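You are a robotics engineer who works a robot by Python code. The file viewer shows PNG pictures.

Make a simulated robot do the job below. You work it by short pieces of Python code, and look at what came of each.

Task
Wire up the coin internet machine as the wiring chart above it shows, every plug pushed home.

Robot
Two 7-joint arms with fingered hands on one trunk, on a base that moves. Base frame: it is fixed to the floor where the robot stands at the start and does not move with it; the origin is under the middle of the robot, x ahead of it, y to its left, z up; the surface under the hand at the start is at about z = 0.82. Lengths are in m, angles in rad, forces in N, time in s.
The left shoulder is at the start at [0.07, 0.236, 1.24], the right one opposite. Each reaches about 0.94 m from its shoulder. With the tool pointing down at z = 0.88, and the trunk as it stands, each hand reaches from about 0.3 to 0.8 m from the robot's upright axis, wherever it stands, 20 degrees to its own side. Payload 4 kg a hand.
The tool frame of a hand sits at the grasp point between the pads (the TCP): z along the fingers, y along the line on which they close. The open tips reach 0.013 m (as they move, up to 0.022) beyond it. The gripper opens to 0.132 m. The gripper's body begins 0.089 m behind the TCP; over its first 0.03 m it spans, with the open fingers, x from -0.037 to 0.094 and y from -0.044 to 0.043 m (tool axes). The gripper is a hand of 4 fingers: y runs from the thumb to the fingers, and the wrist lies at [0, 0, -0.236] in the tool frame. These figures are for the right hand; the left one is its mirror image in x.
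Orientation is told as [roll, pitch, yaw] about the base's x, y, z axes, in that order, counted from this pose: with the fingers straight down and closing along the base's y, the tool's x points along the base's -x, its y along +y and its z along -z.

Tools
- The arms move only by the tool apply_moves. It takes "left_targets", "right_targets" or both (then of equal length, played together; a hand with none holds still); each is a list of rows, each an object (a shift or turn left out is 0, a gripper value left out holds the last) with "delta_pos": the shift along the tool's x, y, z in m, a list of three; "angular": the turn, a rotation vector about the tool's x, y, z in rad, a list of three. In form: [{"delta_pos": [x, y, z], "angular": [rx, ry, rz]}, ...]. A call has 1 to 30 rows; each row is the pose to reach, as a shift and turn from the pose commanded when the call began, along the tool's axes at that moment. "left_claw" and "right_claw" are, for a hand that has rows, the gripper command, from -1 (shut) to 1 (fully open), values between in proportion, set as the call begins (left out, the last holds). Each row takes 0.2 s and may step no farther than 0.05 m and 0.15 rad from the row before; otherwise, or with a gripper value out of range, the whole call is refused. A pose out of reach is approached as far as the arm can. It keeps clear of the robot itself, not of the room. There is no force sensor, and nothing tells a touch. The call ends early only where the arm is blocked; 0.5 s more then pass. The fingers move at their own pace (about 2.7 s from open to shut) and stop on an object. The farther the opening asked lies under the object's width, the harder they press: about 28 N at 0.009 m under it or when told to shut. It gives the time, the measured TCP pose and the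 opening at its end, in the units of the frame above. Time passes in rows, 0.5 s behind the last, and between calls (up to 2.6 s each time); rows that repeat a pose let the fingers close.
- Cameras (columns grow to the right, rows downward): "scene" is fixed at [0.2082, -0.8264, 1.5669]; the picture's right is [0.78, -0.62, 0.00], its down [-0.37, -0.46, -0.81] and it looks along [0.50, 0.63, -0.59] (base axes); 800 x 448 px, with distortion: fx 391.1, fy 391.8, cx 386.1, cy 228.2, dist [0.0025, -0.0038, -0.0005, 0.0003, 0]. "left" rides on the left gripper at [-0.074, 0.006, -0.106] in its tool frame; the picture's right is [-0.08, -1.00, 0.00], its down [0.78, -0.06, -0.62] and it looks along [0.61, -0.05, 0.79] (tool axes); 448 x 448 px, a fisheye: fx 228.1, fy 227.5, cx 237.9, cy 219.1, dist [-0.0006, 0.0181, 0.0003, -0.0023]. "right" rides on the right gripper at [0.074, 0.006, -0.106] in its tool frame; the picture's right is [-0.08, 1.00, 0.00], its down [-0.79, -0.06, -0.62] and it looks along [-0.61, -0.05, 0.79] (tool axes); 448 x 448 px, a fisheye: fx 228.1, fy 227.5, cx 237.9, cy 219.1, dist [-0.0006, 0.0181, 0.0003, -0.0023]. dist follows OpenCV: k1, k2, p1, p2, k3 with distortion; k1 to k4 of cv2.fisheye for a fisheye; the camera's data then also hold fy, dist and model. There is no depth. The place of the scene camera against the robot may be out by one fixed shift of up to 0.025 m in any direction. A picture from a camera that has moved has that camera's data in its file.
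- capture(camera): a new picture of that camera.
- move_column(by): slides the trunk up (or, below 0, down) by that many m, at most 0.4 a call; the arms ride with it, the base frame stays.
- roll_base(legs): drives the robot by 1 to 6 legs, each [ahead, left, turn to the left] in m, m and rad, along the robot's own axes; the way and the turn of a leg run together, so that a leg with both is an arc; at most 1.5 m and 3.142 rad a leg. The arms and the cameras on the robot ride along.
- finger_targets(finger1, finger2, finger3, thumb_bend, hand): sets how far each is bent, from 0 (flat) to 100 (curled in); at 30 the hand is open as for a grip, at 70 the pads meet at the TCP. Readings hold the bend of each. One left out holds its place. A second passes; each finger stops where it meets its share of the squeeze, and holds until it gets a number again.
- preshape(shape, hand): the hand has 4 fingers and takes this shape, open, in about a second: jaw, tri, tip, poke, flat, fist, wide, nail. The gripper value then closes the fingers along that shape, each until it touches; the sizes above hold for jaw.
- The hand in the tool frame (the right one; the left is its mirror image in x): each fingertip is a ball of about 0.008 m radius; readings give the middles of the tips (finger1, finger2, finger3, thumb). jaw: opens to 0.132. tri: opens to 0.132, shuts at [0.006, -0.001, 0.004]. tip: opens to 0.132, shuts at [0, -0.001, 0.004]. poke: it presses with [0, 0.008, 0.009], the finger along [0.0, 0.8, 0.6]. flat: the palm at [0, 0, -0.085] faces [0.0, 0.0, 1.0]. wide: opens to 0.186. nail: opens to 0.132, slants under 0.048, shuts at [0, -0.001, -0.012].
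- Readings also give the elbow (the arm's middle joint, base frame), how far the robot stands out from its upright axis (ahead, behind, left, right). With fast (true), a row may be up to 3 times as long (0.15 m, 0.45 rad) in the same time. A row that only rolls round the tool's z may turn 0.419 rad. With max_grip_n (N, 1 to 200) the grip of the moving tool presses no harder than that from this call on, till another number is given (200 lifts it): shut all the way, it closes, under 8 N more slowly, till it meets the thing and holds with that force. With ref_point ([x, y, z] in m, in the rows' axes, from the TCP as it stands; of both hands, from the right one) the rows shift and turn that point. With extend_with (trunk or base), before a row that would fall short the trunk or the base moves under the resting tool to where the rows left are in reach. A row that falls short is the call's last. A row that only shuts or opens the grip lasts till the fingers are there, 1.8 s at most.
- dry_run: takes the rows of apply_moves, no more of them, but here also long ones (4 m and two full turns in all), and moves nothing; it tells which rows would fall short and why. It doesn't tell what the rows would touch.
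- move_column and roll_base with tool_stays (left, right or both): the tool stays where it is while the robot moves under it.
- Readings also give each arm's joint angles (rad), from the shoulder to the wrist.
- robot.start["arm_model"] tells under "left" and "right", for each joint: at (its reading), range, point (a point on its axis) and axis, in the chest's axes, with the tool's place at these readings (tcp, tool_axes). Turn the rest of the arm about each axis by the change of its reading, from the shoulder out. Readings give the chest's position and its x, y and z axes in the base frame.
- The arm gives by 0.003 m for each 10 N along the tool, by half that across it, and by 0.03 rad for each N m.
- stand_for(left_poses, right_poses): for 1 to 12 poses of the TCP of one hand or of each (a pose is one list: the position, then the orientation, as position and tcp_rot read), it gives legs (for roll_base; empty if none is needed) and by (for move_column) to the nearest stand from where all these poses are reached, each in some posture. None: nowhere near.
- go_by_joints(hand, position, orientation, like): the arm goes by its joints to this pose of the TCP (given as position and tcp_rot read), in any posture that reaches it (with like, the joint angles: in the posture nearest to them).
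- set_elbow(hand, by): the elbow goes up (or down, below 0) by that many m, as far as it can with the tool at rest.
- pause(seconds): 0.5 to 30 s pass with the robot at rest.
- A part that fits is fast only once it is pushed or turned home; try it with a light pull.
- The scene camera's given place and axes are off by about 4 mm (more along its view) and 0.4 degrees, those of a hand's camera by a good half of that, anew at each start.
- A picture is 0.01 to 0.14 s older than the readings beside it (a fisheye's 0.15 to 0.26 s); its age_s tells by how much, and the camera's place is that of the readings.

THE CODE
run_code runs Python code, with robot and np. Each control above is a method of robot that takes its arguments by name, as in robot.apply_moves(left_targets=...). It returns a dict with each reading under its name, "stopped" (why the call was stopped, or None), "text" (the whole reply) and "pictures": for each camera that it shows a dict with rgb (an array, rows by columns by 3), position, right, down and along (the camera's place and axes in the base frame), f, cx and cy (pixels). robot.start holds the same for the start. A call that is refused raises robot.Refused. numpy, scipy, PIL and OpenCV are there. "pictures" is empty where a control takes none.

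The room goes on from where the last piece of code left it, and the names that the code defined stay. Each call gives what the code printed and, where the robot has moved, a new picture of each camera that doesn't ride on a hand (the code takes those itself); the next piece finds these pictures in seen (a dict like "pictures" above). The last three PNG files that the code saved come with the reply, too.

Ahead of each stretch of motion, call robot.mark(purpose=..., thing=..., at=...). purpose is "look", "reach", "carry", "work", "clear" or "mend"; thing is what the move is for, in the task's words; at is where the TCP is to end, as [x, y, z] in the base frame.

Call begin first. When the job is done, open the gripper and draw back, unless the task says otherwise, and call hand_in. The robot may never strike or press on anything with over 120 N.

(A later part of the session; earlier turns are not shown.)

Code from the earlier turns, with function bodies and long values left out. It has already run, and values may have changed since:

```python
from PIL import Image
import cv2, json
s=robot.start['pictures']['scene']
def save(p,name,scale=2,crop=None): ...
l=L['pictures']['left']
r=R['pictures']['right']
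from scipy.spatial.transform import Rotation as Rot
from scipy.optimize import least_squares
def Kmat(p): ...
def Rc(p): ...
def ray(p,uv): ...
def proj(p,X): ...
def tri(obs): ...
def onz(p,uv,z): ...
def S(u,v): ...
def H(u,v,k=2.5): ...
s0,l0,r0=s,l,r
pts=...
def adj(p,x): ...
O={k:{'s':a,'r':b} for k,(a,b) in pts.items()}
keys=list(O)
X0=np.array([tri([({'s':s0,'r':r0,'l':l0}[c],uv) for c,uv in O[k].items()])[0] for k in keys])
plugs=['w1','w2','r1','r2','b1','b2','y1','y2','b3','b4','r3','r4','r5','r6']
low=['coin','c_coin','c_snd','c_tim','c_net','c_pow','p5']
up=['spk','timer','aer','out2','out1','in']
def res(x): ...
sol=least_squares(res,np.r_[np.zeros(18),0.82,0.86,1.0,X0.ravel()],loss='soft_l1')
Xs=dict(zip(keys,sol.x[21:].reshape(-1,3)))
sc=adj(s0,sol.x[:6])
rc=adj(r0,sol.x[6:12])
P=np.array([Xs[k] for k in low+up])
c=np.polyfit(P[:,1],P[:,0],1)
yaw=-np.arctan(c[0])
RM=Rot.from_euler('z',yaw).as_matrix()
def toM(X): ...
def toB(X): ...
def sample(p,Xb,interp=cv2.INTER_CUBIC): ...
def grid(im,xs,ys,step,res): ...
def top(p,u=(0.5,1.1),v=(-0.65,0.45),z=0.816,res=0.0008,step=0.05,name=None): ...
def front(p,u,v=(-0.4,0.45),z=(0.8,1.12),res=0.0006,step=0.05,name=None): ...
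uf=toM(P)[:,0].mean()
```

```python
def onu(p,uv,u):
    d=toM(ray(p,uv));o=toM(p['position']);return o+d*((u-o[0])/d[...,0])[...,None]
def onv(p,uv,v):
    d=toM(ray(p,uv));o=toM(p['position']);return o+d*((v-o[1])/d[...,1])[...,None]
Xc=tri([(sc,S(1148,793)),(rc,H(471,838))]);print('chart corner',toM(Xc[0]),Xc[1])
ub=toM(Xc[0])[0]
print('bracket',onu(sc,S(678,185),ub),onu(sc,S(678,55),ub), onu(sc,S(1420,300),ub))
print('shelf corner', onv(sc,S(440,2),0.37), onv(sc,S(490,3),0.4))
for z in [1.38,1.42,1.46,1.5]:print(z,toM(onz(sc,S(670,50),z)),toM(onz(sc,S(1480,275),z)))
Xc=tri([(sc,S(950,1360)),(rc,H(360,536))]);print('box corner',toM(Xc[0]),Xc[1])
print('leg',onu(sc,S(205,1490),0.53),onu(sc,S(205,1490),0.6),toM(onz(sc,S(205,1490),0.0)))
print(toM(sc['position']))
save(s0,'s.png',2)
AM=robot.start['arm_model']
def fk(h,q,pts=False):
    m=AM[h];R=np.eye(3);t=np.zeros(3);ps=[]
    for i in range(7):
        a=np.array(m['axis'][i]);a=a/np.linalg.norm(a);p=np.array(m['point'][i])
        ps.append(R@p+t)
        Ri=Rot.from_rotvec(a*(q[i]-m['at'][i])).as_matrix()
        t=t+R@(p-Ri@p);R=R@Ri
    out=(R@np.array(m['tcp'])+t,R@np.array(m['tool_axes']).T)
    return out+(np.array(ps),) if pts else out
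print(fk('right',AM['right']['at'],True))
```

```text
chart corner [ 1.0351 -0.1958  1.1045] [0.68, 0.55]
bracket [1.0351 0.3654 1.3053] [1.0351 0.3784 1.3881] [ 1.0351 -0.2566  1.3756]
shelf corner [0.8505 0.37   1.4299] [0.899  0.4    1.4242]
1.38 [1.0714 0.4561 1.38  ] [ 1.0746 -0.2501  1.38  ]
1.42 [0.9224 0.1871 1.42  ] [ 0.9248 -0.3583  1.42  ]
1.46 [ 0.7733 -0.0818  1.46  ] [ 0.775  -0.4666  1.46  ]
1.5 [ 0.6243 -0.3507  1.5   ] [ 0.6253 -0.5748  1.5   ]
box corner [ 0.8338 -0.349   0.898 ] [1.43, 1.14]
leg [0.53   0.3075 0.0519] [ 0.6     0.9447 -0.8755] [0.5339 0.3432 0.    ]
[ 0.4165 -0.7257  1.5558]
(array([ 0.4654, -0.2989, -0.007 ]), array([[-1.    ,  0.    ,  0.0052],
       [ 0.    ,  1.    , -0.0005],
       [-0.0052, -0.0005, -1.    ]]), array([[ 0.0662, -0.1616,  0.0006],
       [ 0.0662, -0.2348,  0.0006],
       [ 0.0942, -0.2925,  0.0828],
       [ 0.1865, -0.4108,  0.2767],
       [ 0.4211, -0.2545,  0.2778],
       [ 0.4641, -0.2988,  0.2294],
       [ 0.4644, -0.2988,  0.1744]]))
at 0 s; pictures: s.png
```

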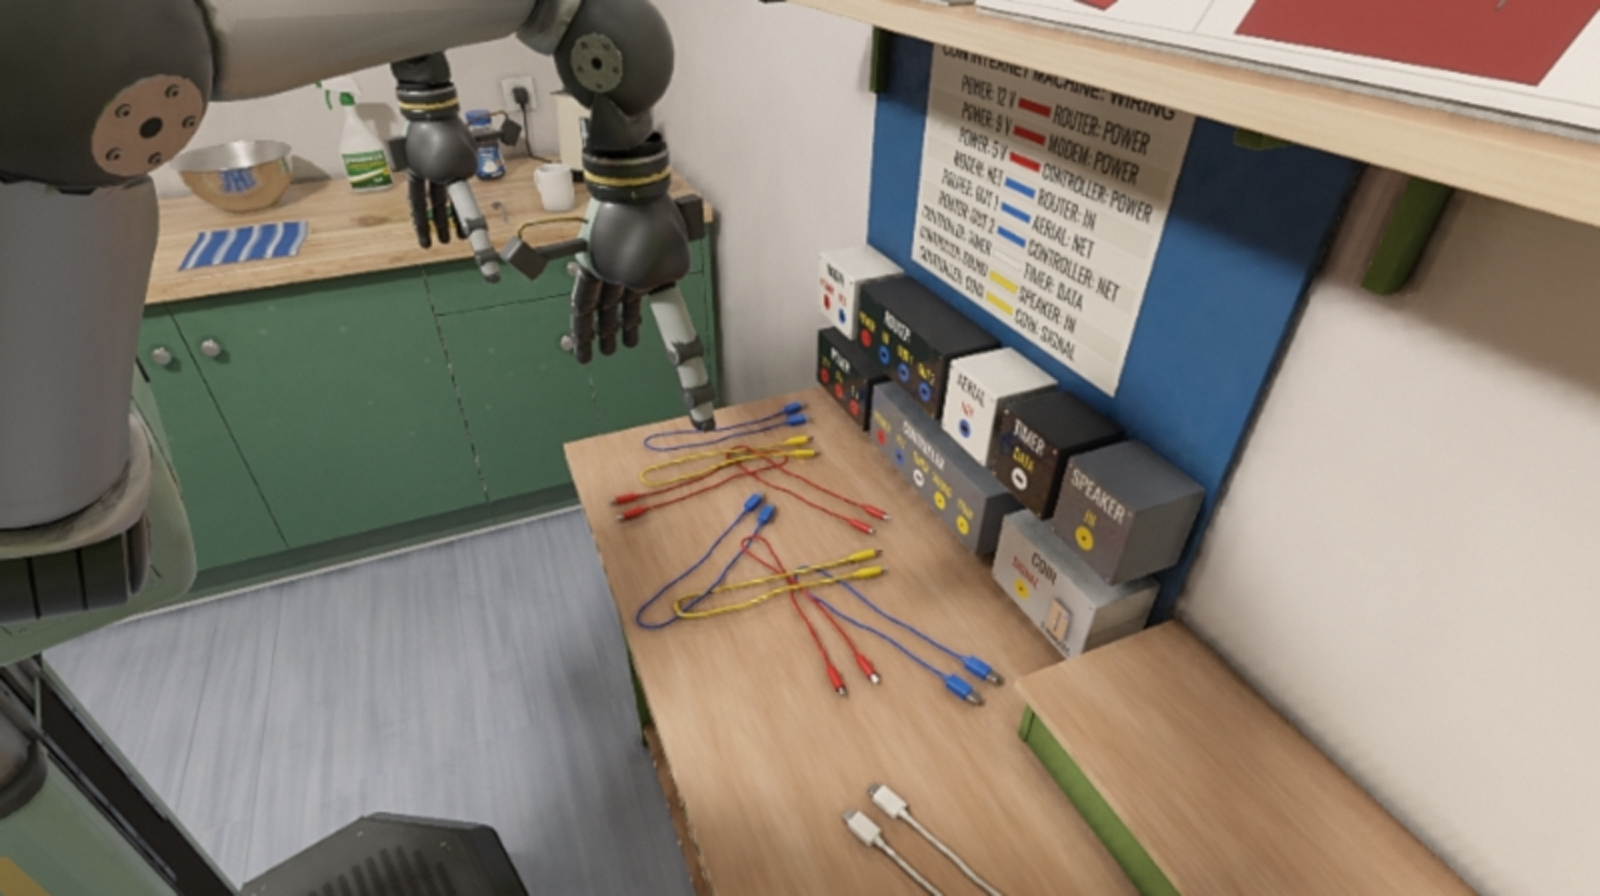

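```python
def RH(h,yawM=0.,tilt=np.radians(30),roll=0.):
    ct,st=np.cos(tilt),np.sin(tilt)
    z=np.array([st,0,-ct]);y=np.array([0,1.,0]) if h=='right' else np.array([0,-1.,0])
    return Rot.from_euler('z',yawM).as_matrix()@Rot.from_euler('x',roll).as_matrix()@np.c_[np.cross(y,z),y,z]
AX={h:np.array(AM[h]['axis'])/np.linalg.norm(AM[h]['axis'],axis=1)[:,None] for h in AM}
def rod(a,t):
    K=np.array([[0,-a[2],a[1]],[a[2],0,-a[0]],[-a[1],a[0],0]]);return np.eye(3)+np.sin(t)*K+(1-np.cos(t))*K@K
def fkj(h,q):
    m=AM[h];R=np.eye(3);t=np.zeros(3);ps=[];ax=[]
    for i in range(7):
        p=np.array(m['point'][i]);ps.append(R@p+t);ax.append(R@AX[h][i])
        Ri=rod(AX[h][i],q[i]-m['at'][i]);t=t+R@(p-Ri@p);R=R@Ri
    P=R@np.array(m['tcp'])+t;ps=np.array(ps);ax=np.array(ax)
    return P,R@np.array(m['tool_axes']).T,np.r_[np.cross(ax,P-ps).T,ax.T],ps
def ik(h,p,R,q0,it=60):
    rg=np.array(AM[h]['range']);q=np.array(q0,float);mid=rg.mean(1);hw=(rg[:,1]-rg[:,0])/2
    for k in range(it):
        P,Rr,J,ps=fkj(h,q);e=np.r_[p-P,0.3*Rot.from_matrix(R@Rr.T).as_rotvec()];J=J*np.array([1,1,1,.3,.3,.3])[:,None]
        Ji=J.T@np.linalg.inv(J@J.T+1e-4*np.eye(6))
        g=-((q-mid)/hw)**5*0.4 if k<it-12 else np.zeros(7)
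        dq=Ji@e+(np.eye(7)-Ji@J)@g;dq*=min(1,0.3/abs(dq).max())
        q=np.clip(q+dq,rg[:,0],rg[:,1])
    P,Rr,J,ps=fkj(h,q);e=np.r_[p-P,0.3*Rot.from_matrix(R@Rr.T).as_rotvec()]
    return q,np.linalg.norm(e),np.minimum(q-rg[:,0],rg[:,1]-q).min(),ps
rng=np.random.default_rng(0)
def best(h,p,R,n=5):
    rg=np.array(AM[h]['range']);o=[]
    for i in range(n):
        q0=np.array(AM[h]['at']) if i==0 else rg[:,0]+(rg[:,1]-rg[:,0])*rng.uniform(.15,.85,7)
        q,e,m,ps=ik(h,p,R,q0)
        if e<1e-3:o.append((m,q,ps[3]))
    return max(o,key=lambda a:a[0]) if o else None
ch=np.array([0.17,0.1,1.24])
for h in ['right','left']:
  for nm,p,y in [('coin',[.925,-.222,.868],0),('spk',[.925,-.287,1.003],0),('cT',[.925,.0,.868],0),('12',[.925,.33,.868],0),('mP',[.925,.33,1.003],0),('Y1',[.82,-.07,.82],0),('R1',[.72,-.22,.82],-90),('B1',[.84,-.28,.82],-66),('R3',[.86,.01,.82],-62),('B2',[.73,.1,.82],35),('R2',[.56,.18,.82],180),('W',[.66,-.38,.82],112)]:
    b=best(h,np.array(p)-ch,RH(h,np.radians(y)))
    print(h,nm,None if b is None else (round(b[0],2),b[1].round(2),(b[2]+ch).round(2)))
```

```text
right coin (np.float64(0.54), array([ 0.65,  0.14,  0.18,  1.24, -0.6 , -1.36, -1.17]), array([ 0.47, -0.19,  0.99]))
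right spk (np.float64(0.34), array([ 1.65,  0.81, -1.61,  1.17, -1.13, -0.14,  0.33]), array([ 0.5 , -0.36,  1.26]))
right cT (np.float64(0.42), array([ 1.38,  0.29, -1.53,  1.07, -1.05, -0.5 ,  0.63]), array([ 0.57, -0.2 ,  1.18]))
right 12 None
right mP None
right Y1 None
right R1 (np.float64(0.03), array([ 1.63,  0.39, -2.19,  1.43, -1.44, -0.12,  2.62]), array([ 0.57, -0.24,  1.24]))
right B1 (np.float64(0.13), array([ 1.42,  0.51, -1.78,  1.04, -1.34, -0.49,  1.72]), array([ 0.55, -0.28,  1.19]))
right R3 (np.float64(0.28), array([ 1.03, -0.12, -0.69,  0.63, -1.05, -1.57,  1.05]), array([ 0.54, -0.07,  1.09]))
right B2 (np.float64(0.47), array([ 1.15,  0.49, -1.48,  1.75, -0.99, -0.64,  0.36]), array([ 0.53, -0.27,  1.11]))
right R2 (np.float64(0.22), array([ 1.58, -0.18, -2.12,  1.21, -1.14,  0.72, -1.74]), array([ 0.57, -0.04,  1.23]))
right W None
left coin None
left spk None
left cT (np.float64(0.14), array([ 1.11, -0.27, -0.81,  0.58, -0.58, -1.11, -0.23]), array([0.54, 0.22, 1.11]))
left 12 (np.float64(0.45), array([ 1.32,  0.56, -1.43,  1.18, -1.01, -0.46,  0.44]), array([0.54, 0.5 , 1.17]))
left mP (np.float64(0.32), array([ 1.71,  0.57, -1.71,  1.28, -1.15, -0.2 ,  0.69]), array([0.54, 0.5 , 1.28]))
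left Y1 (np.float64(0.12), array([ 0.82, -0.28, -0.93,  0.94, -0.35, -1.33, -0.27]), array([0.49, 0.22, 1.03]))
left R1 None
left B1 None
left R3 (np.float64(0.45), array([ 1.27,  0.05, -1.47,  0.81, -0.93, -0.07, -0.44]), array([0.57, 0.32, 1.14]))
left B2 (np.float64(0.17), array([ 0.6 ,  0.07, -1.04,  1.57,  0.09, -1.84, -0.11]), array([0.45, 0.33, 0.96]))
left R2 (np.float64(0.29), array([ 1.63,  0.24, -2.12,  1.57, -1.17,  0.56, -1.86]), array([0.58, 0.39, 1.24]))
left W None
at 0 s; pictures: none, as the robot has not moved
```

```python
R0=np.diag([-1.,1,-1])
def rpy2R(r): return Rot.from_euler('xyz',r).as_matrix()@R0
def R2rpy(R): return Rot.from_matrix(R@R0).as_euler('xyz')
st=dict(robot.start)
def upd(o,show=None):
    st.update({k:v for k,v in o.items() if k not in('pictures',)})
    if o.get('stopped'): print('STOPPED',o['stopped'])
    return o
def pose(h): return toM(st[h+'_position']),RM.T@rpy2R(st[h+'_tcp_rot'])
def info(h):
    p,R=pose(h);print(h,'t',st['t'],'M',p,'rpy',R2rpy(R),'w',st[h+'_grip_width'],'bend',st[h+'_bend'],'q',np.round(st[h+'_joint angles'],2),'elb',toM(st[h+'_elbow']))
PICS=[]
def cap(h):
    p=robot.capture(camera=h)['pictures'][h]
    if h!='scene':
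        p['h']=h;p['tcp'],p['R']=pose(h);p['tips']=np.array(st[h+'_fingertips']);p['id']=len(PICS);PICS.append(p)
    return p
def mark(purpose,thing,pM): robot.mark(purpose=purpose,thing=thing,at=[float(x) for x in toB(pM)])
def base_to(u,v,hd=0.,**kw):
    x,y,th=st['robot x, y, heading'];t=toB([u,v,0])[:2]-[x,y];dth=yaw+hd-th
    a=-(th+dth/2);d=np.array([[np.cos(a),-np.sin(a)],[np.sin(a),np.cos(a)]])@t/np.sinc(dth/2/np.pi)
    o=upd(robot.roll_base(legs=[[float(d[0]),float(d[1]),float(dth)]],**kw))
    x,y,th=st['robot x, y, heading'];print('base M',toM([x,y,0]),th-yaw);return o
Rt=RH('right');pr=np.array([0.61,-0.182,0.93])
q,e,m,ps=ik('right',pr-[0,0,1.24],Rt,[1.2,0.5,-1.5,1.5,-1.0,-0.5,0.4]);print(q,e,m,ps[3])
mark('reach','yellow cable plug',[0.78,-0.082,0.93])
upd(robot.preshape(shape='nail',hand='right'));print(st['right_fingertips'],st['right_bend'])
o=upd(robot.go_by_joints(hand='right',position=pr.tolist(),orientation=R2rpy(Rt).tolist(),like=q.tolist()));info('right')
pa=cap('right')
o=base_to(0.17,0.10);print(o['text']);info('right')
pb=cap('right');pl=cap('left')
save(pa,'a.png',2.5);save(pb,'b.png',2.5);save(pl,'c.png',2.5)
```

```text
[ 1.6699  0.7127 -1.8067  1.8972 -1.17   -0.461   1.1281] 3.1501467438446866e-16 0.29612710681325227 [ 0.3484 -0.4388  0.0223]
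[[0.0238, 0.0997, -0.0101], [0.0001, 0.074, 0.0054], [-0.0231, 0.1001, -0.0102], [-0.0005, -0.0765, 0.0032]] [4.0, 30.0, 4.0, 25.0]
right t 5.9 M [ 0.6384 -0.011   0.9283] rpy [ 0.006  -0.519   0.2682] w 0.1316 bend [3.0, 30.0, 3.0, 30.0] q [ 1.61  0.73 -1.73  1.91 -1.21 -0.5   1.12] elb [ 0.4563 -0.3344  1.2512]
base M [0.1704 0.1054 0.    ] 0.002184987273194383
t: 8.2
left_position: [0.6751, 0.0386, 1.2074]
left_tcp_rot: [0.0, 0.003, -0.27]
left_grip_width: 0.1316
left_shape: jaw
left_bend: [30.0, 30.0, 30.0, 30.0]
left_fingertips: [[-0.0231, 0.0747, 0.0048], [0.0006, 0.0735, 0.0049], [0.023, 0.0739, 0.005], [-0.0007, -0.0759, 0.004]]
left_joint angles: [2.489, 0.412, -1.953, 1.775, -1.454, 0.812, -1.897]
left_elbow: [0.5535, 0.3142, 1.4984]
right_position: [0.7299, -0.287, 0.929]
right_tcp_rot: [0.0, -0.525, -0.273]
right_grip_width: 0.1316
right_shape: nail
right_bend: [3.0, 30.0, 3.0, 30.0]
right_fingertips: [[0.023, 0.0983, -0.0099], [0.0001, 0.074, 0.0054], [-0.0234, 0.0998, -0.0095], [-0.0005, -0.0765, 0.0032]]
right_joint angles: [1.613, 0.728, -1.731, 1.916, -1.218, -0.503, 1.129]
right_elbow: [0.4082, -0.4672, 1.2518]
trunk travel left (down, up): [-0.724, 0.216]
robot x, y, heading: [0.1925, 0.0555, -0.271]
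stands out: [0.639, 0.288, 0.42, 0.514]
chest position: [0.1937, 0.0501, 1.2434]
chest axes: [[0.9636, -0.2672, -0.0037], [0.2672, 0.9636, 0.0003], [0.0035, -0.0013, 1.0]]
right t 8.2 M [ 0.7803 -0.0794  0.929 ] rpy [ 0.     -0.525   0.0002] w 0.1316 bend [3.0, 30.0, 3.0, 30.0] q [ 1.61  0.73 -1.73  1.92 -1.22 -0.5   1.13] elb [ 0.5191 -0.3397  1.2518]
at 8 s; pictures: scene, a.png, b.png, c.png
```

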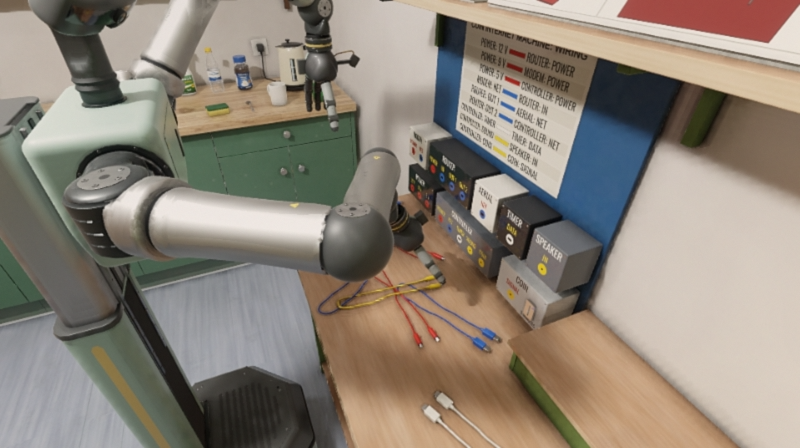

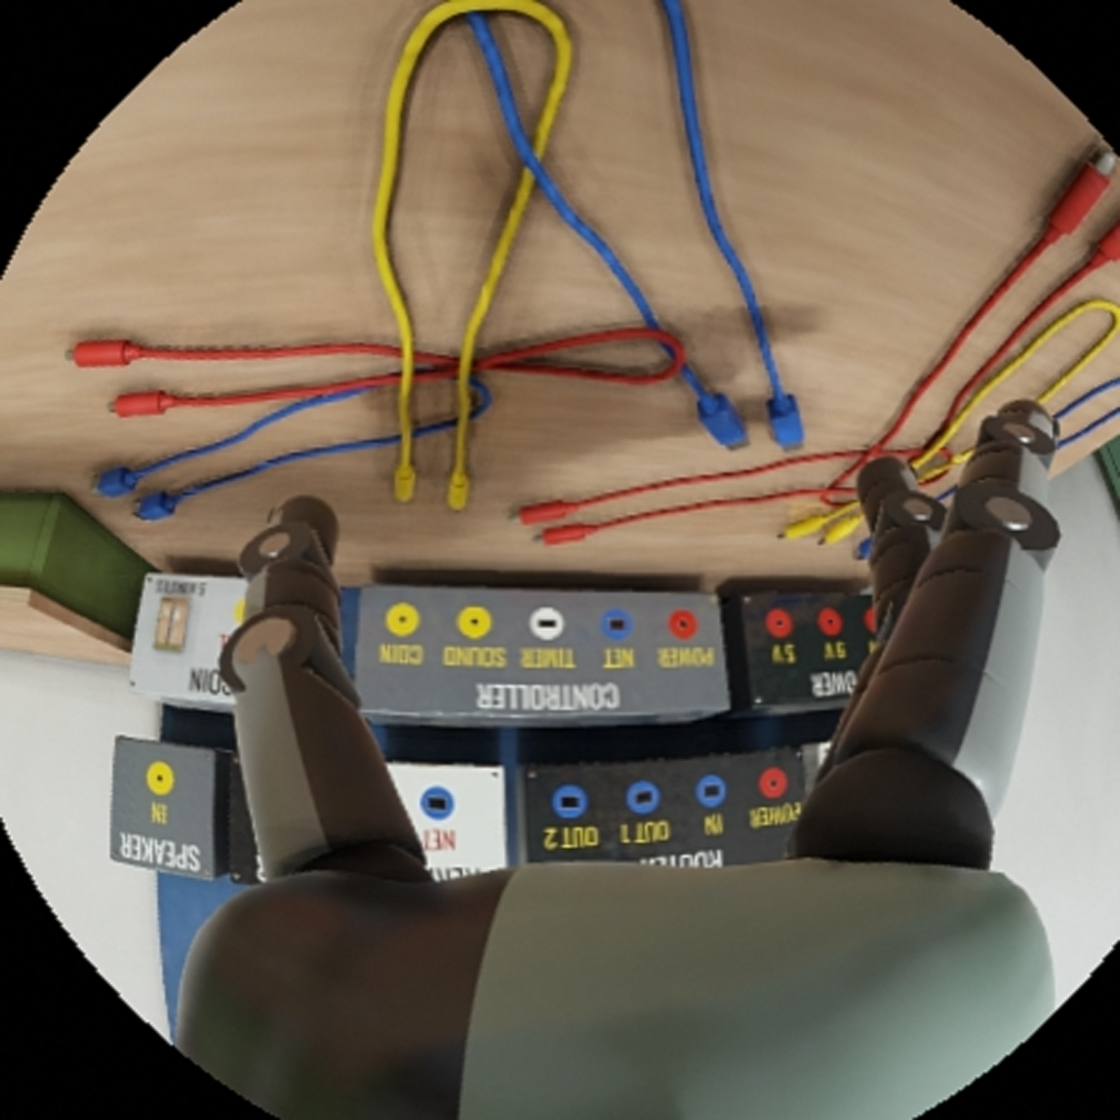

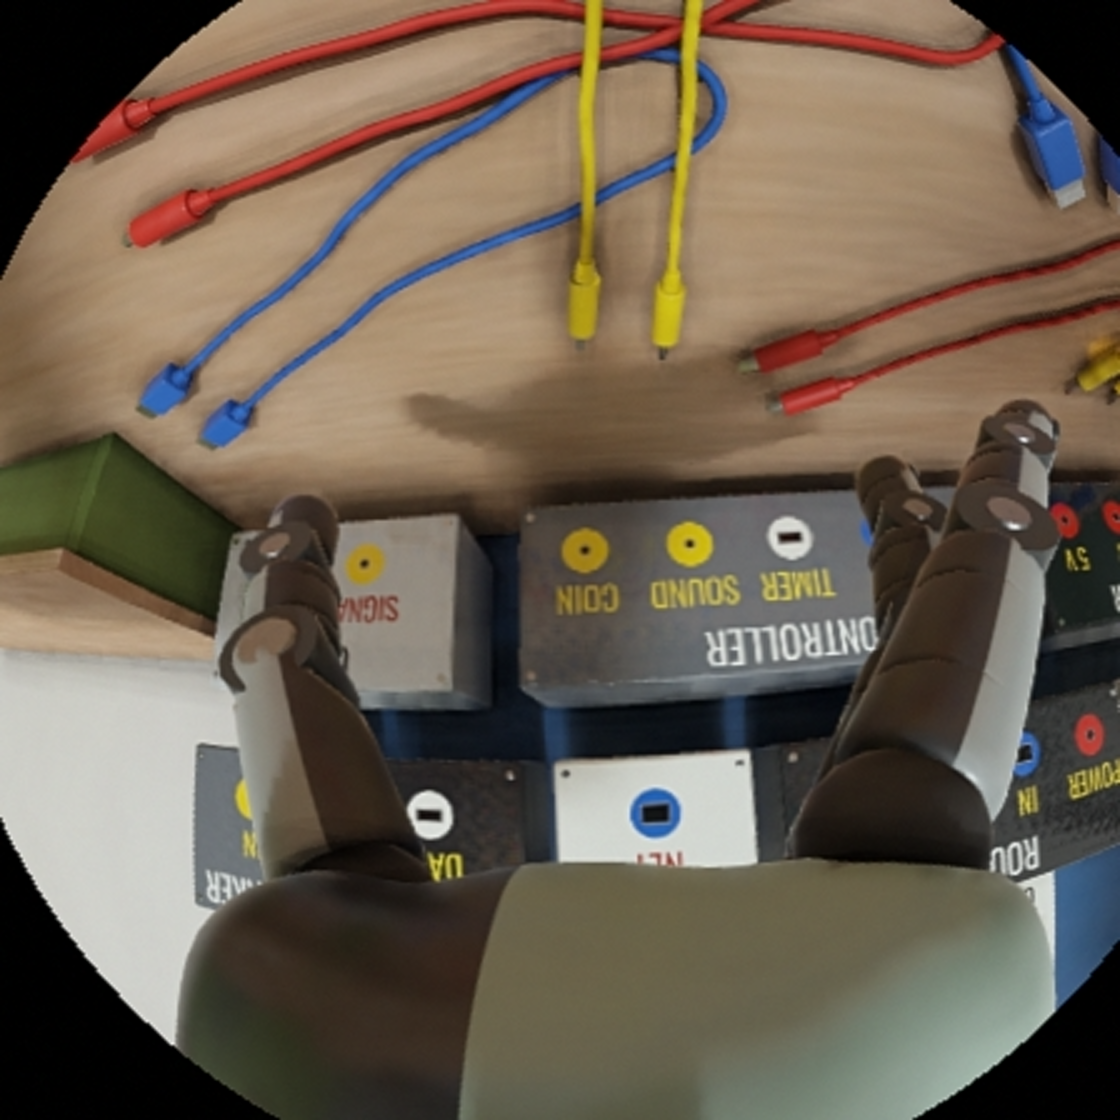

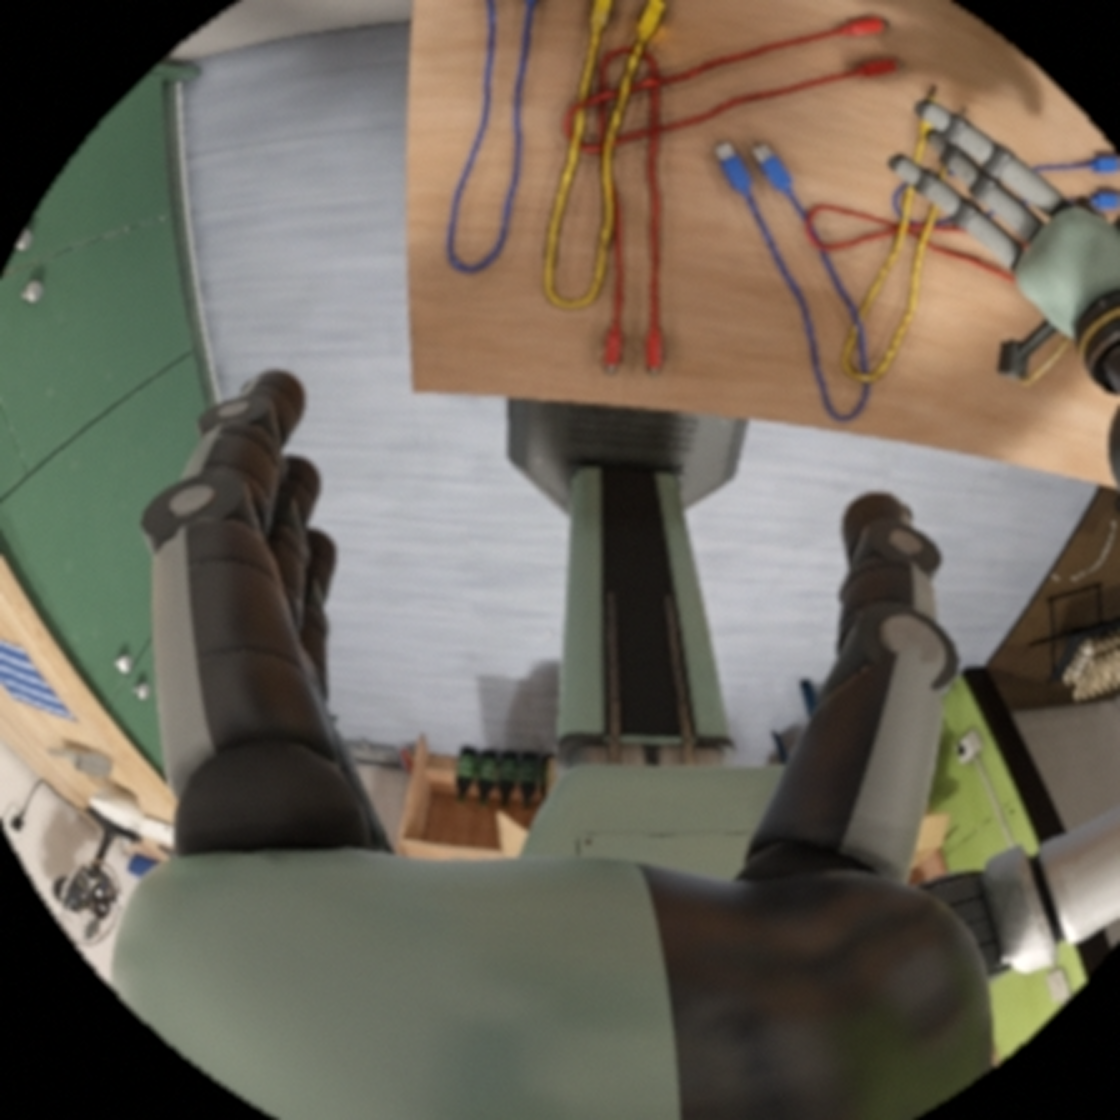

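```python
SK={'mPOW':[.330,1.003],'mNET':[.276,1.003],'rPOW':[.195,1.003],'rIN':[.139,1.003],'OUT1':[.084,1.003],'OUT2':[.029,1.003],'aer':[-.067,1.003],'timer':[-.178,1.003],'spk':[-.287,1.003],
'12V':[.327,.868],'9V':[.272,.868],'5V':[.217,.868],'cPOW':[.126,.868],'cNET':[.070,.868],'cTIM':[.015,.868],'cSND':[-.041,.868],'cCOIN':[-.096,.868],'coin':[-.222,.868]}
SK={k:np.array([.9455,*v]) for k,v in SK.items()}
def look(p,X,half=0.03,n=500,up=(0,0,1)):
    # virtual pinhole view centred on X (M frame)
    o=toM(p['position']);d=np.array(X)-o;d/=np.linalg.norm(d);r=np.cross(d,up);r/=np.linalg.norm(r);dn=np.cross(d,r)
    a=np.linspace(-half,half,n);A,B=np.meshgrid(a,a)
    return sample(p,toB(np.array(X)+A[...,None]*r+B[...,None]*dn))
def patch(p,X,half=0.022,n=220):
    a=np.linspace(half,-half,n);V,Z=np.meshgrid(a,a)
    return sample(p,toB(np.array(X)+np.stack([0*V,V,Z],-1)))
def sheet(ims,cols,name):
    ims=list(ims)
    while len(ims)%cols: ims.append(ims[0]*0)
    Image.fromarray(np.vstack([np.hstack(ims[i:i+cols]) for i in range(0,len(ims),cols)])).save(name)
sheet([patch(p,SK[k]) for p in (pa,pb) for k in ['coin','cCOIN','cSND','cTIM','aer','timer']],6,'a.png')
sheet([top(p,u=(0.77,0.87),v=(-0.12,0.04),z=0.817,res=0.0002,step=0.01) for p in (pa,pb)]+[top(pb,u=(0.68,0.78),v=(0.0,0.16),z=0.817,res=0.0002,step=0.01),top(pb,u=(0.67,0.77),v=(-0.28,-0.12),z=0.817,res=0.0002,step=0.01)],2,'b.png') if False else None
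a=[top(p,u=(0.77,0.87),v=(-0.12,0.04),z=0.817,res=0.0002,step=0.01)[:499,:799] for p in (pa,pb)]+[top(pb,u=(0.68,0.78),v=(0.0,0.16),z=0.817,res=0.0002,step=0.01)[:499,:799],top(pa,u=(0.67,0.77),v=(-0.28,-0.12),z=0.817,res=0.0002,step=0.01)[:499,:799]]
sheet(a,2,'b.png')
```

```text
at 8 s; pictures: a.png, b.png
```

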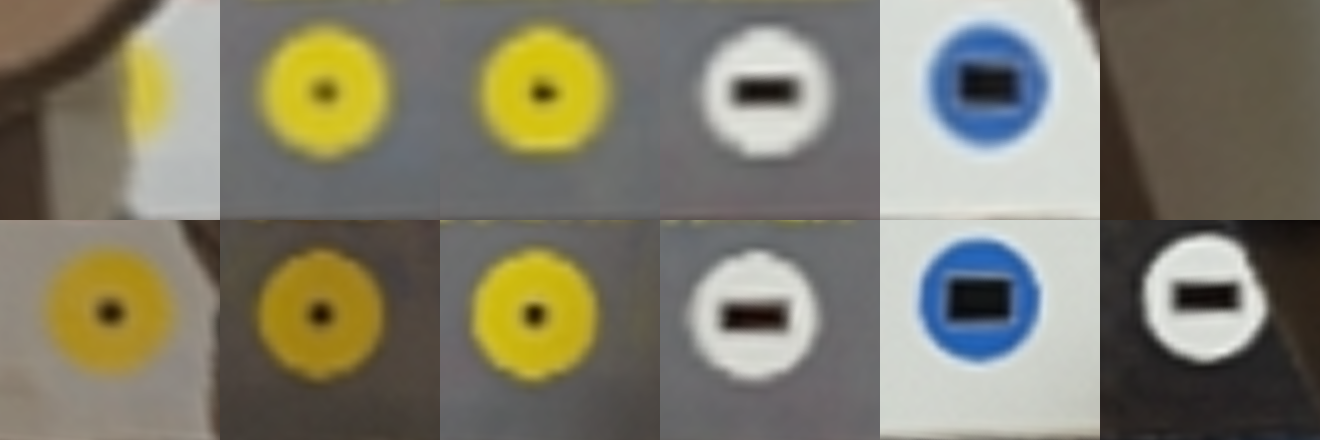

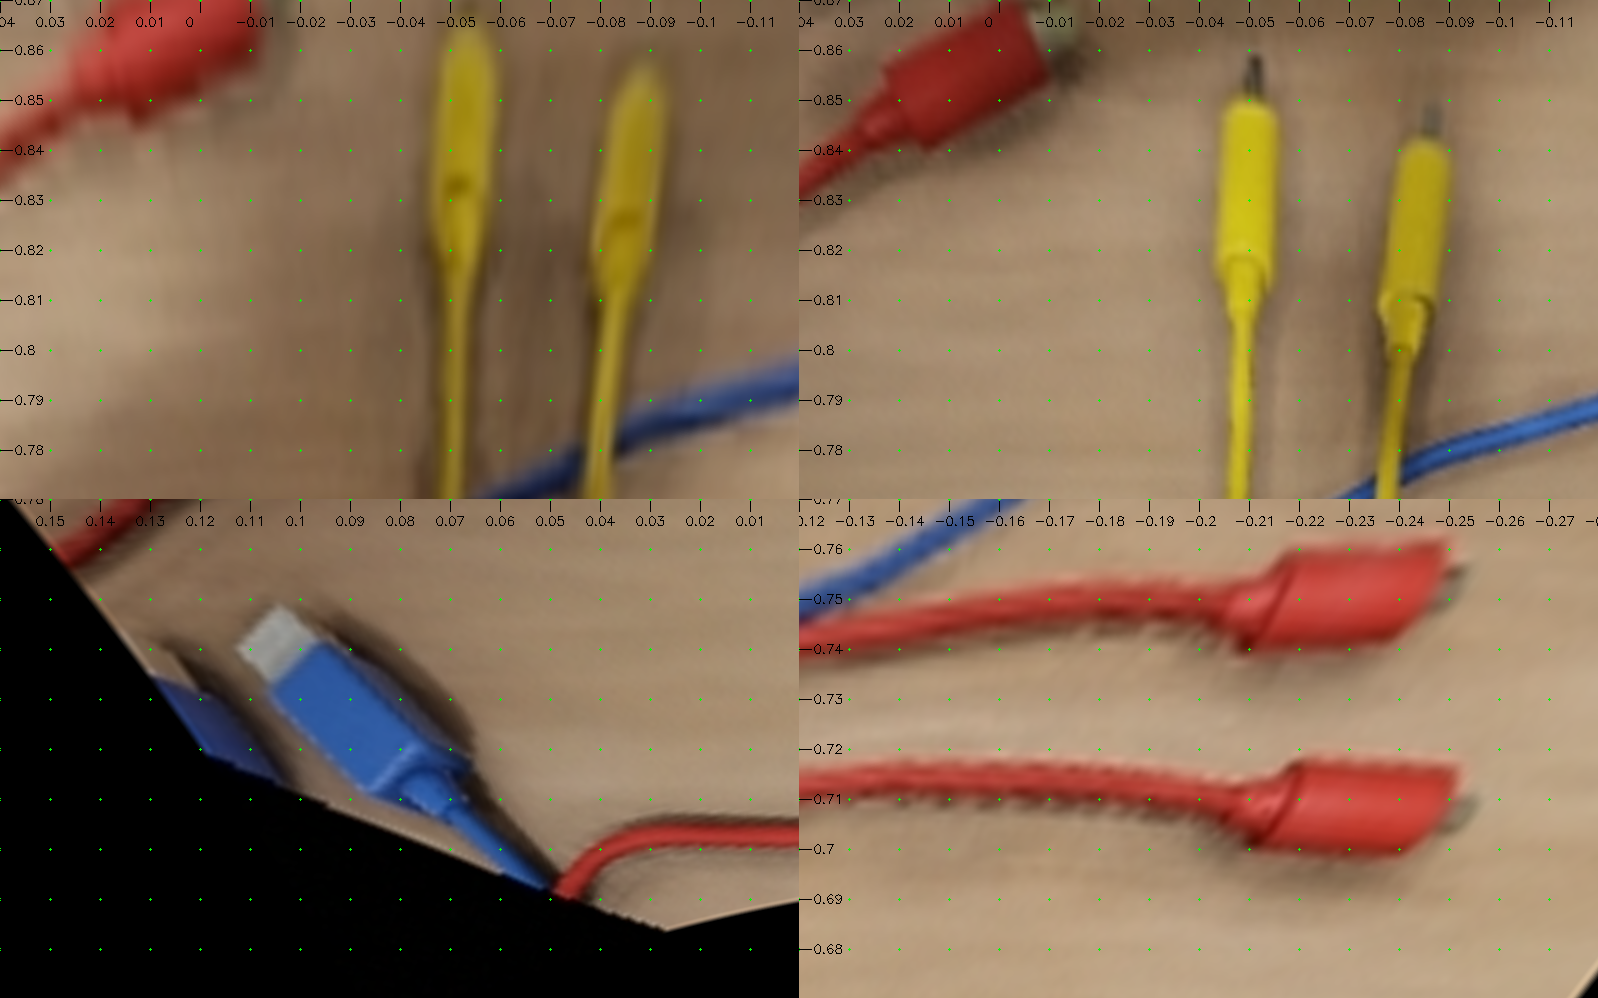

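```python
from scipy.ndimage import gaussian_filter1d
COL={k:('y' if k in('coin','cCOIN','cSND','spk') else 'w' if k in('cTIM','timer') else 'b' if k in('mNET','rIN','OUT1','OUT2','aer','cNET') else 'r') for k in SK}
def iscol(c,col):
    c=c.astype(float)+1;R_,G,B=c[...,0],c[...,1],c[...,2]
    if col=='y':return (G/B>1.7)&(R_/G<1.45)&(R_>70)
    if col=='r':return (R_/G>1.9)&(R_>60)
    if col=='b':return (B/R_>1.45)&(B>60)
    return (c.min(-1)>130)&(c.max(-1)/c.min(-1)<1.2)
MNT={'right':np.zeros(6),'left':np.zeros(6)}
def cor(p,m=None,n=None):
    m=MNT[p['h']] if m is None else m
    R=Rc(p);x=np.r_[R@m[:3],R@m[3:]]
    if n is not None:x=x+n
    return adj(p,x)
def ring(p,k,X=None,rad=0.0128,srch=0.005):
    X=np.array(SK[k] if X is None else X,float);ang=np.linspace(0,2*np.pi,72,endpoint=False);D=np.c_[0*ang,np.cos(ang),np.sin(ang)]
    uv=proj(p,toB(X))
    if not(5<uv[0]<p['rgb'].shape[1]-5 and 5<uv[1]<p['rgb'].shape[0]-5):return None
    img=p['rgb'].astype(np.float32)
    for it in range(4):
        w=[srch,0.003,0.002,0.002][it];rs=np.arange(rad-w-0.001,rad+w+0.001,0.0001)
        uv=proj(p,toB(X+D[:,None]*rs[None,:,None])).astype(np.float32)
        c=cv2.remap(img,uv[...,0],uv[...,1],cv2.INTER_CUBIC)
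        g=np.linalg.norm(gaussian_filter1d(c,4,axis=1,order=1),axis=2);g[:,:10]=0;g[:,-10:]=0
        i=g.argmax(1);ar=np.arange(72)
        ok=iscol(c[ar,np.maximum(i-16,0)],COL[k])&~iscol(c[ar,np.minimum(i+16,len(rs)-1)],COL[k])&(i>10)&(i<len(rs)-11)
        if ok.sum()<22:return None
        E=(D*rs[i][:,None])[ok][:,1:]
        so=least_squares(lambda x:np.r_[np.linalg.norm(E-x[:2],axis=1)-x[2],(x[2]-rad)*1.5],[0,0,rad],loss='cauchy',f_scale=0.0003)
        X[1:]+=so.x[:2]
    n=int((abs(so.fun[:-1])<0.0006).sum())
    return dict(X=X,uv=proj(p,toB(X)),r=so.x[2],n=n)
r0.update(h='right',id=-1);OBS=[]
def addobs(p,nmin=45,verbose=True):
    q=cor(p)
    for k in SK:
        o=ring(q,k)
        if o and o['n']>=nmin:
            OBS.append((p,k,o['uv']))
            if verbose:print(p['id'],k,o['X'],round(o['r'],4),o['n'])
for p in (r0,pa,pb):addobs(p,40)
```

```text
-1 timer [ 0.9455 -0.1755  1.0038] 0.0124 49
-1 spk [ 0.9455 -0.2849  1.0044] 0.0125 43
0 rPOW [0.9455 0.1945 1.0071] 0.0123 59
0 aer [ 0.9455 -0.0667  1.0078] 0.0118 70
0 spk [ 0.9455 -0.2867  1.0084] 0.0124 70
0 cPOW [0.9455 0.126  0.8719] 0.0119 49
0 cNET [0.9455 0.071  0.8715] 0.0127 44
0 cTIM [0.9455 0.0157 0.8716] 0.0128 55
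0 cSND [ 0.9455 -0.0397  0.8718] 0.0123 67
0 cCOIN [ 0.9455 -0.0951  0.8714] 0.0125 57
1 rPOW [0.9455 0.1994 1.0077] 0.0124 64
1 aer [ 0.9455 -0.0649  1.009 ] 0.0121 72
1 timer [ 0.9455 -0.1771  1.0095] 0.0124 63
1 5V [0.9455 0.2221 0.8698] 0.0126 43
1 cTIM [0.9455 0.0182 0.8708] 0.0125 70
1 cSND [ 0.9455 -0.038   0.8709] 0.0124 70
1 cCOIN [ 0.9455 -0.0942  0.8712] 0.0124 62
1 coin [ 0.9455 -0.2219  0.8716] 0.0123 56
at 8 s; pictures: none, as the robot has not moved
```

```python
OBS=[o for o in OBS if o[0]['id']!=-1]
for k,k2 in [('coin','coin'),('spk','spk'),('timer','timer'),('aer','aer'),('out2','OUT2'),('out1','OUT1'),('in','rIN'),('c_coin','cCOIN'),('c_snd','cSND'),('c_tim','cTIM'),('c_net','cNET'),('c_pow','cPOW'),('p5','5V')]:
    OBS.append((r0,k2,pts[k][1]))
names=list(SK);V0={k:SK[k][1] for k in SK};UP={k:SK[k][2]>0.95 for k in SK}
PAIRS=[('mPOW','mNET'),('rPOW','rIN'),('rIN','OUT1'),('OUT1','OUT2'),('12V','9V'),('9V','5V'),('cPOW','cNET'),('cNET','cTIM'),('cTIM','cSND'),('cSND','cCOIN')]
NOI={}
def bundle(verbose=True):
    ids=sorted({o[0]['id'] for o in OBS});pp={o[0]['id']:o[0] for o in OBS}
    ob={i:([o[1] for o in OBS if o[0]['id']==i],np.array([o[2] for o in OBS if o[0]['id']==i])) for i in ids}
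    def sk(x): return {k:np.array([x[12]+x[13]*x[17+j],x[17+j],x[15] if UP[k] else x[14]]) for j,k in enumerate(names)}
    def f(x):
        K=sk(x);r=[x[0:3]/0.0015,x[3:6]/0.004,x[6:9]/0.0015,x[9:12]/0.004,[(K[k][1]-V0[k])/0.005 for k in names],[(K[a][1]-K[b][1]-x[16])/0.0002 for a,b in PAIRS]]
        for j,i in enumerate(ids):
            n=x[35+6*j:41+6*j];p=pp[i];q=cor(p,x[0:6] if p['h']=='right' else x[6:12],n)
            r+=[((proj(q,toB(np.array([K[k] for k in ob[i][0]])))-ob[i][1])/(0.2 if i>=0 else 0.4)).ravel(),n[:3]/0.0005,n[3:]/0.002]
        return np.concatenate(r)
    x0=np.r_[MNT['right'],MNT['left'],SK['cTIM'][0],0,SK['cTIM'][2],SK['aer'][2],0.055,[SK[k][1] for k in names],np.zeros(6*len(ids))]
    so=least_squares(f,x0,loss='soft_l1',x_scale=0.001);x=so.x
    SK.update(sk(x));MNT['right']=x[:6];MNT['left']=x[6:12]
    for j,i in enumerate(ids):NOI[i]=x[35+6*j:41+6*j]
    if verbose:
        sd=np.sqrt(np.diag(np.linalg.inv(so.jac.T@so.jac)))
        print('mount',x[:12],'\nface',x[12:17],'sd',sd[12:17],'rms',so.fun.std());print({k:float(round(SK[k][1],4)) for k in names})
bundle();print(NOI)
ca,cb=cor(pa,n=NOI[0]),cor(pb,n=NOI[1]);cr=cor(r0,n=NOI[-1])
for nm,ob in {'y rear':[(ca,H(404,470)),(cb,H(585,267))],'y2 rear':[(ca,H(459,478)),(cb,H(672,277))],'red':[(ca,H(102,352)),(cr,H(506,403))],'blue':[(ca,H(718,420)),(cb,H(1053,152)),(cr,H(777,483))],'blue1':[(ca,H(115,482)),(cb,H(165,392)),(cr,H(437,496))],'r5':[(ca,H(545,513)),(cb,H(788,353)),(cr,H(686,554))]}.items():
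    X,e=tri(ob);print(nm,toM(X),e)
```

```text
mount [ 0.0003  0.0002  0.0003 -0.0008  0.001   0.0027 -0.     -0.     -0.      0.      0.     -0.    ] 
face [0.9395 0.0043 0.8741 1.0084 0.0546] sd [0.0018 0.004  0.0019 0.0017 0.0003] rms 0.37324251398353203
{'mPOW': 0.3303, 'mNET': 0.2757, 'rPOW': 0.1926, 'rIN': 0.138, 'OUT1': 0.0834, 'OUT2': 0.0288, 'aer': -0.0656, 'timer': -0.1748, 'spk': -0.2819, '12V': 0.3246, '9V': 0.27, '5V': 0.2154, 'cPOW': 0.1251, 'cNET': 0.0705, 'cTIM': 0.0159, 'cSND': -0.0388, 'cCOIN': -0.0934, 'coin': -0.2178}
{-1: array([ 0.    ,  0.    , -0.    ,  0.0006,  0.0002,  0.0004]), 0: array([-0.0005,  0.0002,  0.0002, -0.0012, -0.0008,  0.0008]), 1: array([ 0.0004, -0.0003, -0.0002,  0.0018, -0.    , -0.0018])}
y rear [ 0.7909 -0.0794  0.832 ] [0.13, 0.22]
y2 rear [ 0.7986 -0.0498  0.8313] [0.22, 0.35]
red [ 0.6957 -0.2168  0.8276] [0.15, 0.07]
blue [0.7304 0.0751 0.8291] [1.44, 1.99, 0.74]
blue1 [ 0.8158 -0.2796  0.8297] [0.26, 1.03, 0.32]
r5 [0.8421 0.0034 0.8295] [0.15, 2.16, 0.77]
at 8 s; pictures: none, as the robot has not moved
```

```python
from scipy.spatial.transform import Slerp
from scipy.interpolate import PchipInterpolator
CMD={h:pose(h) for h in ('left','right')}
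CMD['right']=(pose('right')[0],RH('right',0.002))
def sync(h): CMD[h]=pose(h)
def plan(h,wps,step=0.035,ang=0.11,ease=True,nmin=1):
    p0,Rs=CMD[h];P=[p0]+[np.array(w[0],float) for w in wps];Rr=[Rs]
    for w in wps:Rr.append(Rr[-1] if len(w)<2 or w[1] is None else w[1])
    rv=[np.zeros(3)];d=[0]
    for i in range(1,len(P)):
        a=Rot.from_matrix(Rr[i]@Rr[i-1].T).magnitude()
        d.append(d[-1]+max(np.linalg.norm(P[i]-P[i-1])/step,a/ang,1e-3))
    d=np.array(d);sp=PchipInterpolator(d,np.array(P));sl=Slerp(d,Rot.from_matrix(Rr))
    n=max(nmin,int(np.ceil(d[-1]*(1.2 if ease else 1))))
    while True:
        s_=np.linspace(0,1,n+1)
        if ease:s_=0.6*s_+0.4*(3*s_**2-2*s_**3)
        t=np.clip(s_*d[-1],0,d[-1]);pp=sp(t);rr=sl(t)
        if np.linalg.norm(np.diff(pp,axis=0),axis=1).max()<0.049 and (rr[1:]*rr[:-1].inv()).magnitude().max()<0.147:break
        n+=1
    return list(zip(pp[1:],rr[1:].as_matrix()))
def rows(h,seq):
    p0,Rs=CMD[h]
    return [{'delta_pos':(Rs.T@(p-p0)).tolist(),'angular':Rot.from_matrix(Rs.T@R).as_rotvec().tolist()} for p,R in seq]
def play(h,seq,w=None,claw=None,**kw):
    if w is not None:claw=w/0.066-1
    for i in range(0,len(seq),30):
        part=seq[i:i+30];a={h+'_targets':rows(h,part)}
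        if claw is not None and i==0:a[h+'_claw']=float(claw)
        o=upd(robot.apply_moves(**a,**kw));CMD[h]=part[-1]
        if o.get('stopped'): print(o['text'][:600]);sync(h);break
    return o
def move(h,wps,w=None,claw=None,step=0.035,ang=0.11,nmin=1,ease=True,**kw): return play(h,plan(h,wps,step,ang,ease,nmin),w,claw,**kw)
def dry(h,wps,**k):
    seq=plan(h,wps,**k);o=robot.dry_run(**{h+'_targets':rows(h,seq[:30])});print(o['text'][:700])
def rot180(p,name,k=2.5): save(np.ascontiguousarray(p['rgb'][::-1,::-1]),name,k)
mark('reach','yellow cable plug',[0.805,-0.081,0.865])
o=move('right',[([0.805,-0.081,0.865],RH('right',np.radians(-5)))],w=0.022,nmin=9)
print(o['text']);info('right')
p=cap('right');rot180(p,'a.png');addobs(p)
save(cap('scene'),'b.png',6,(340,200,500,330))
```

```text
t: 11.2
left_position: [0.6751, 0.0386, 1.2074]
left_tcp_rot: [0.0, 0.003, -0.27]
left_grip_width: 0.1316
left_shape: jaw
left_bend: [30.0, 30.0, 30.0, 30.0]
left_fingertips: [[-0.0231, 0.0747, 0.0048], [0.0006, 0.0735, 0.0049], [0.023, 0.0739, 0.005], [-0.0007, -0.0759, 0.004]]
left_joint angles: [2.489, 0.412, -1.953, 1.773, -1.454, 0.812, -1.897]
left_elbow: [0.5535, 0.3142, 1.4984]
right_position: [0.7528, -0.2937, 0.8663]
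right_tcp_rot: [-0.004, -0.526, -0.36]
right_grip_width: 0.0211
right_shape: nail
right_bend: [3.0, 70.0, 3.0, 52.0]
right_fingertips: [[0.0225, 0.1008, -0.0103], [0.0002, 0.0165, -0.0111], [-0.023, 0.1012, -0.0098], [-0.0001, -0.0212, -0.0131]]
right_joint angles: [1.494, 0.649, -1.766, 1.745, -1.115, -0.586, 1.103]
right_elbow: [0.4278, -0.449, 1.2137]
right joints allow a turn about the tool's z of: [2.094, -4.363]
trunk travel left (down, up): [-0.724, 0.216]
robot x, y, heading: [0.1924, 0.0555, -0.271]
stands out: [0.671, 0.288, 0.42, 0.496]
chest position: [0.1936, 0.0502, 1.2434]
chest axes: [[0.9636, -0.2673, -0.0036], [0.2673, 0.9636, 0.0003], [0.0034, -0.0013, 1.0]]
right t 11.2 M [ 0.8041 -0.0797  0.8663] rpy [-0.004  -0.526  -0.0868] w 0.0211 bend [3.0, 70.0, 3.0, 52.0] q [ 1.49  0.65 -1.77  1.74 -1.12 -0.59  1.1 ] elb [ 0.5331 -0.3169  1.2137]
3 cSND [ 0.9393 -0.038   0.8726] 0.0121 72
3 cCOIN [ 0.9391 -0.0923  0.8725] 0.012 72
at 11 s; pictures: scene, a.png, b.png
```

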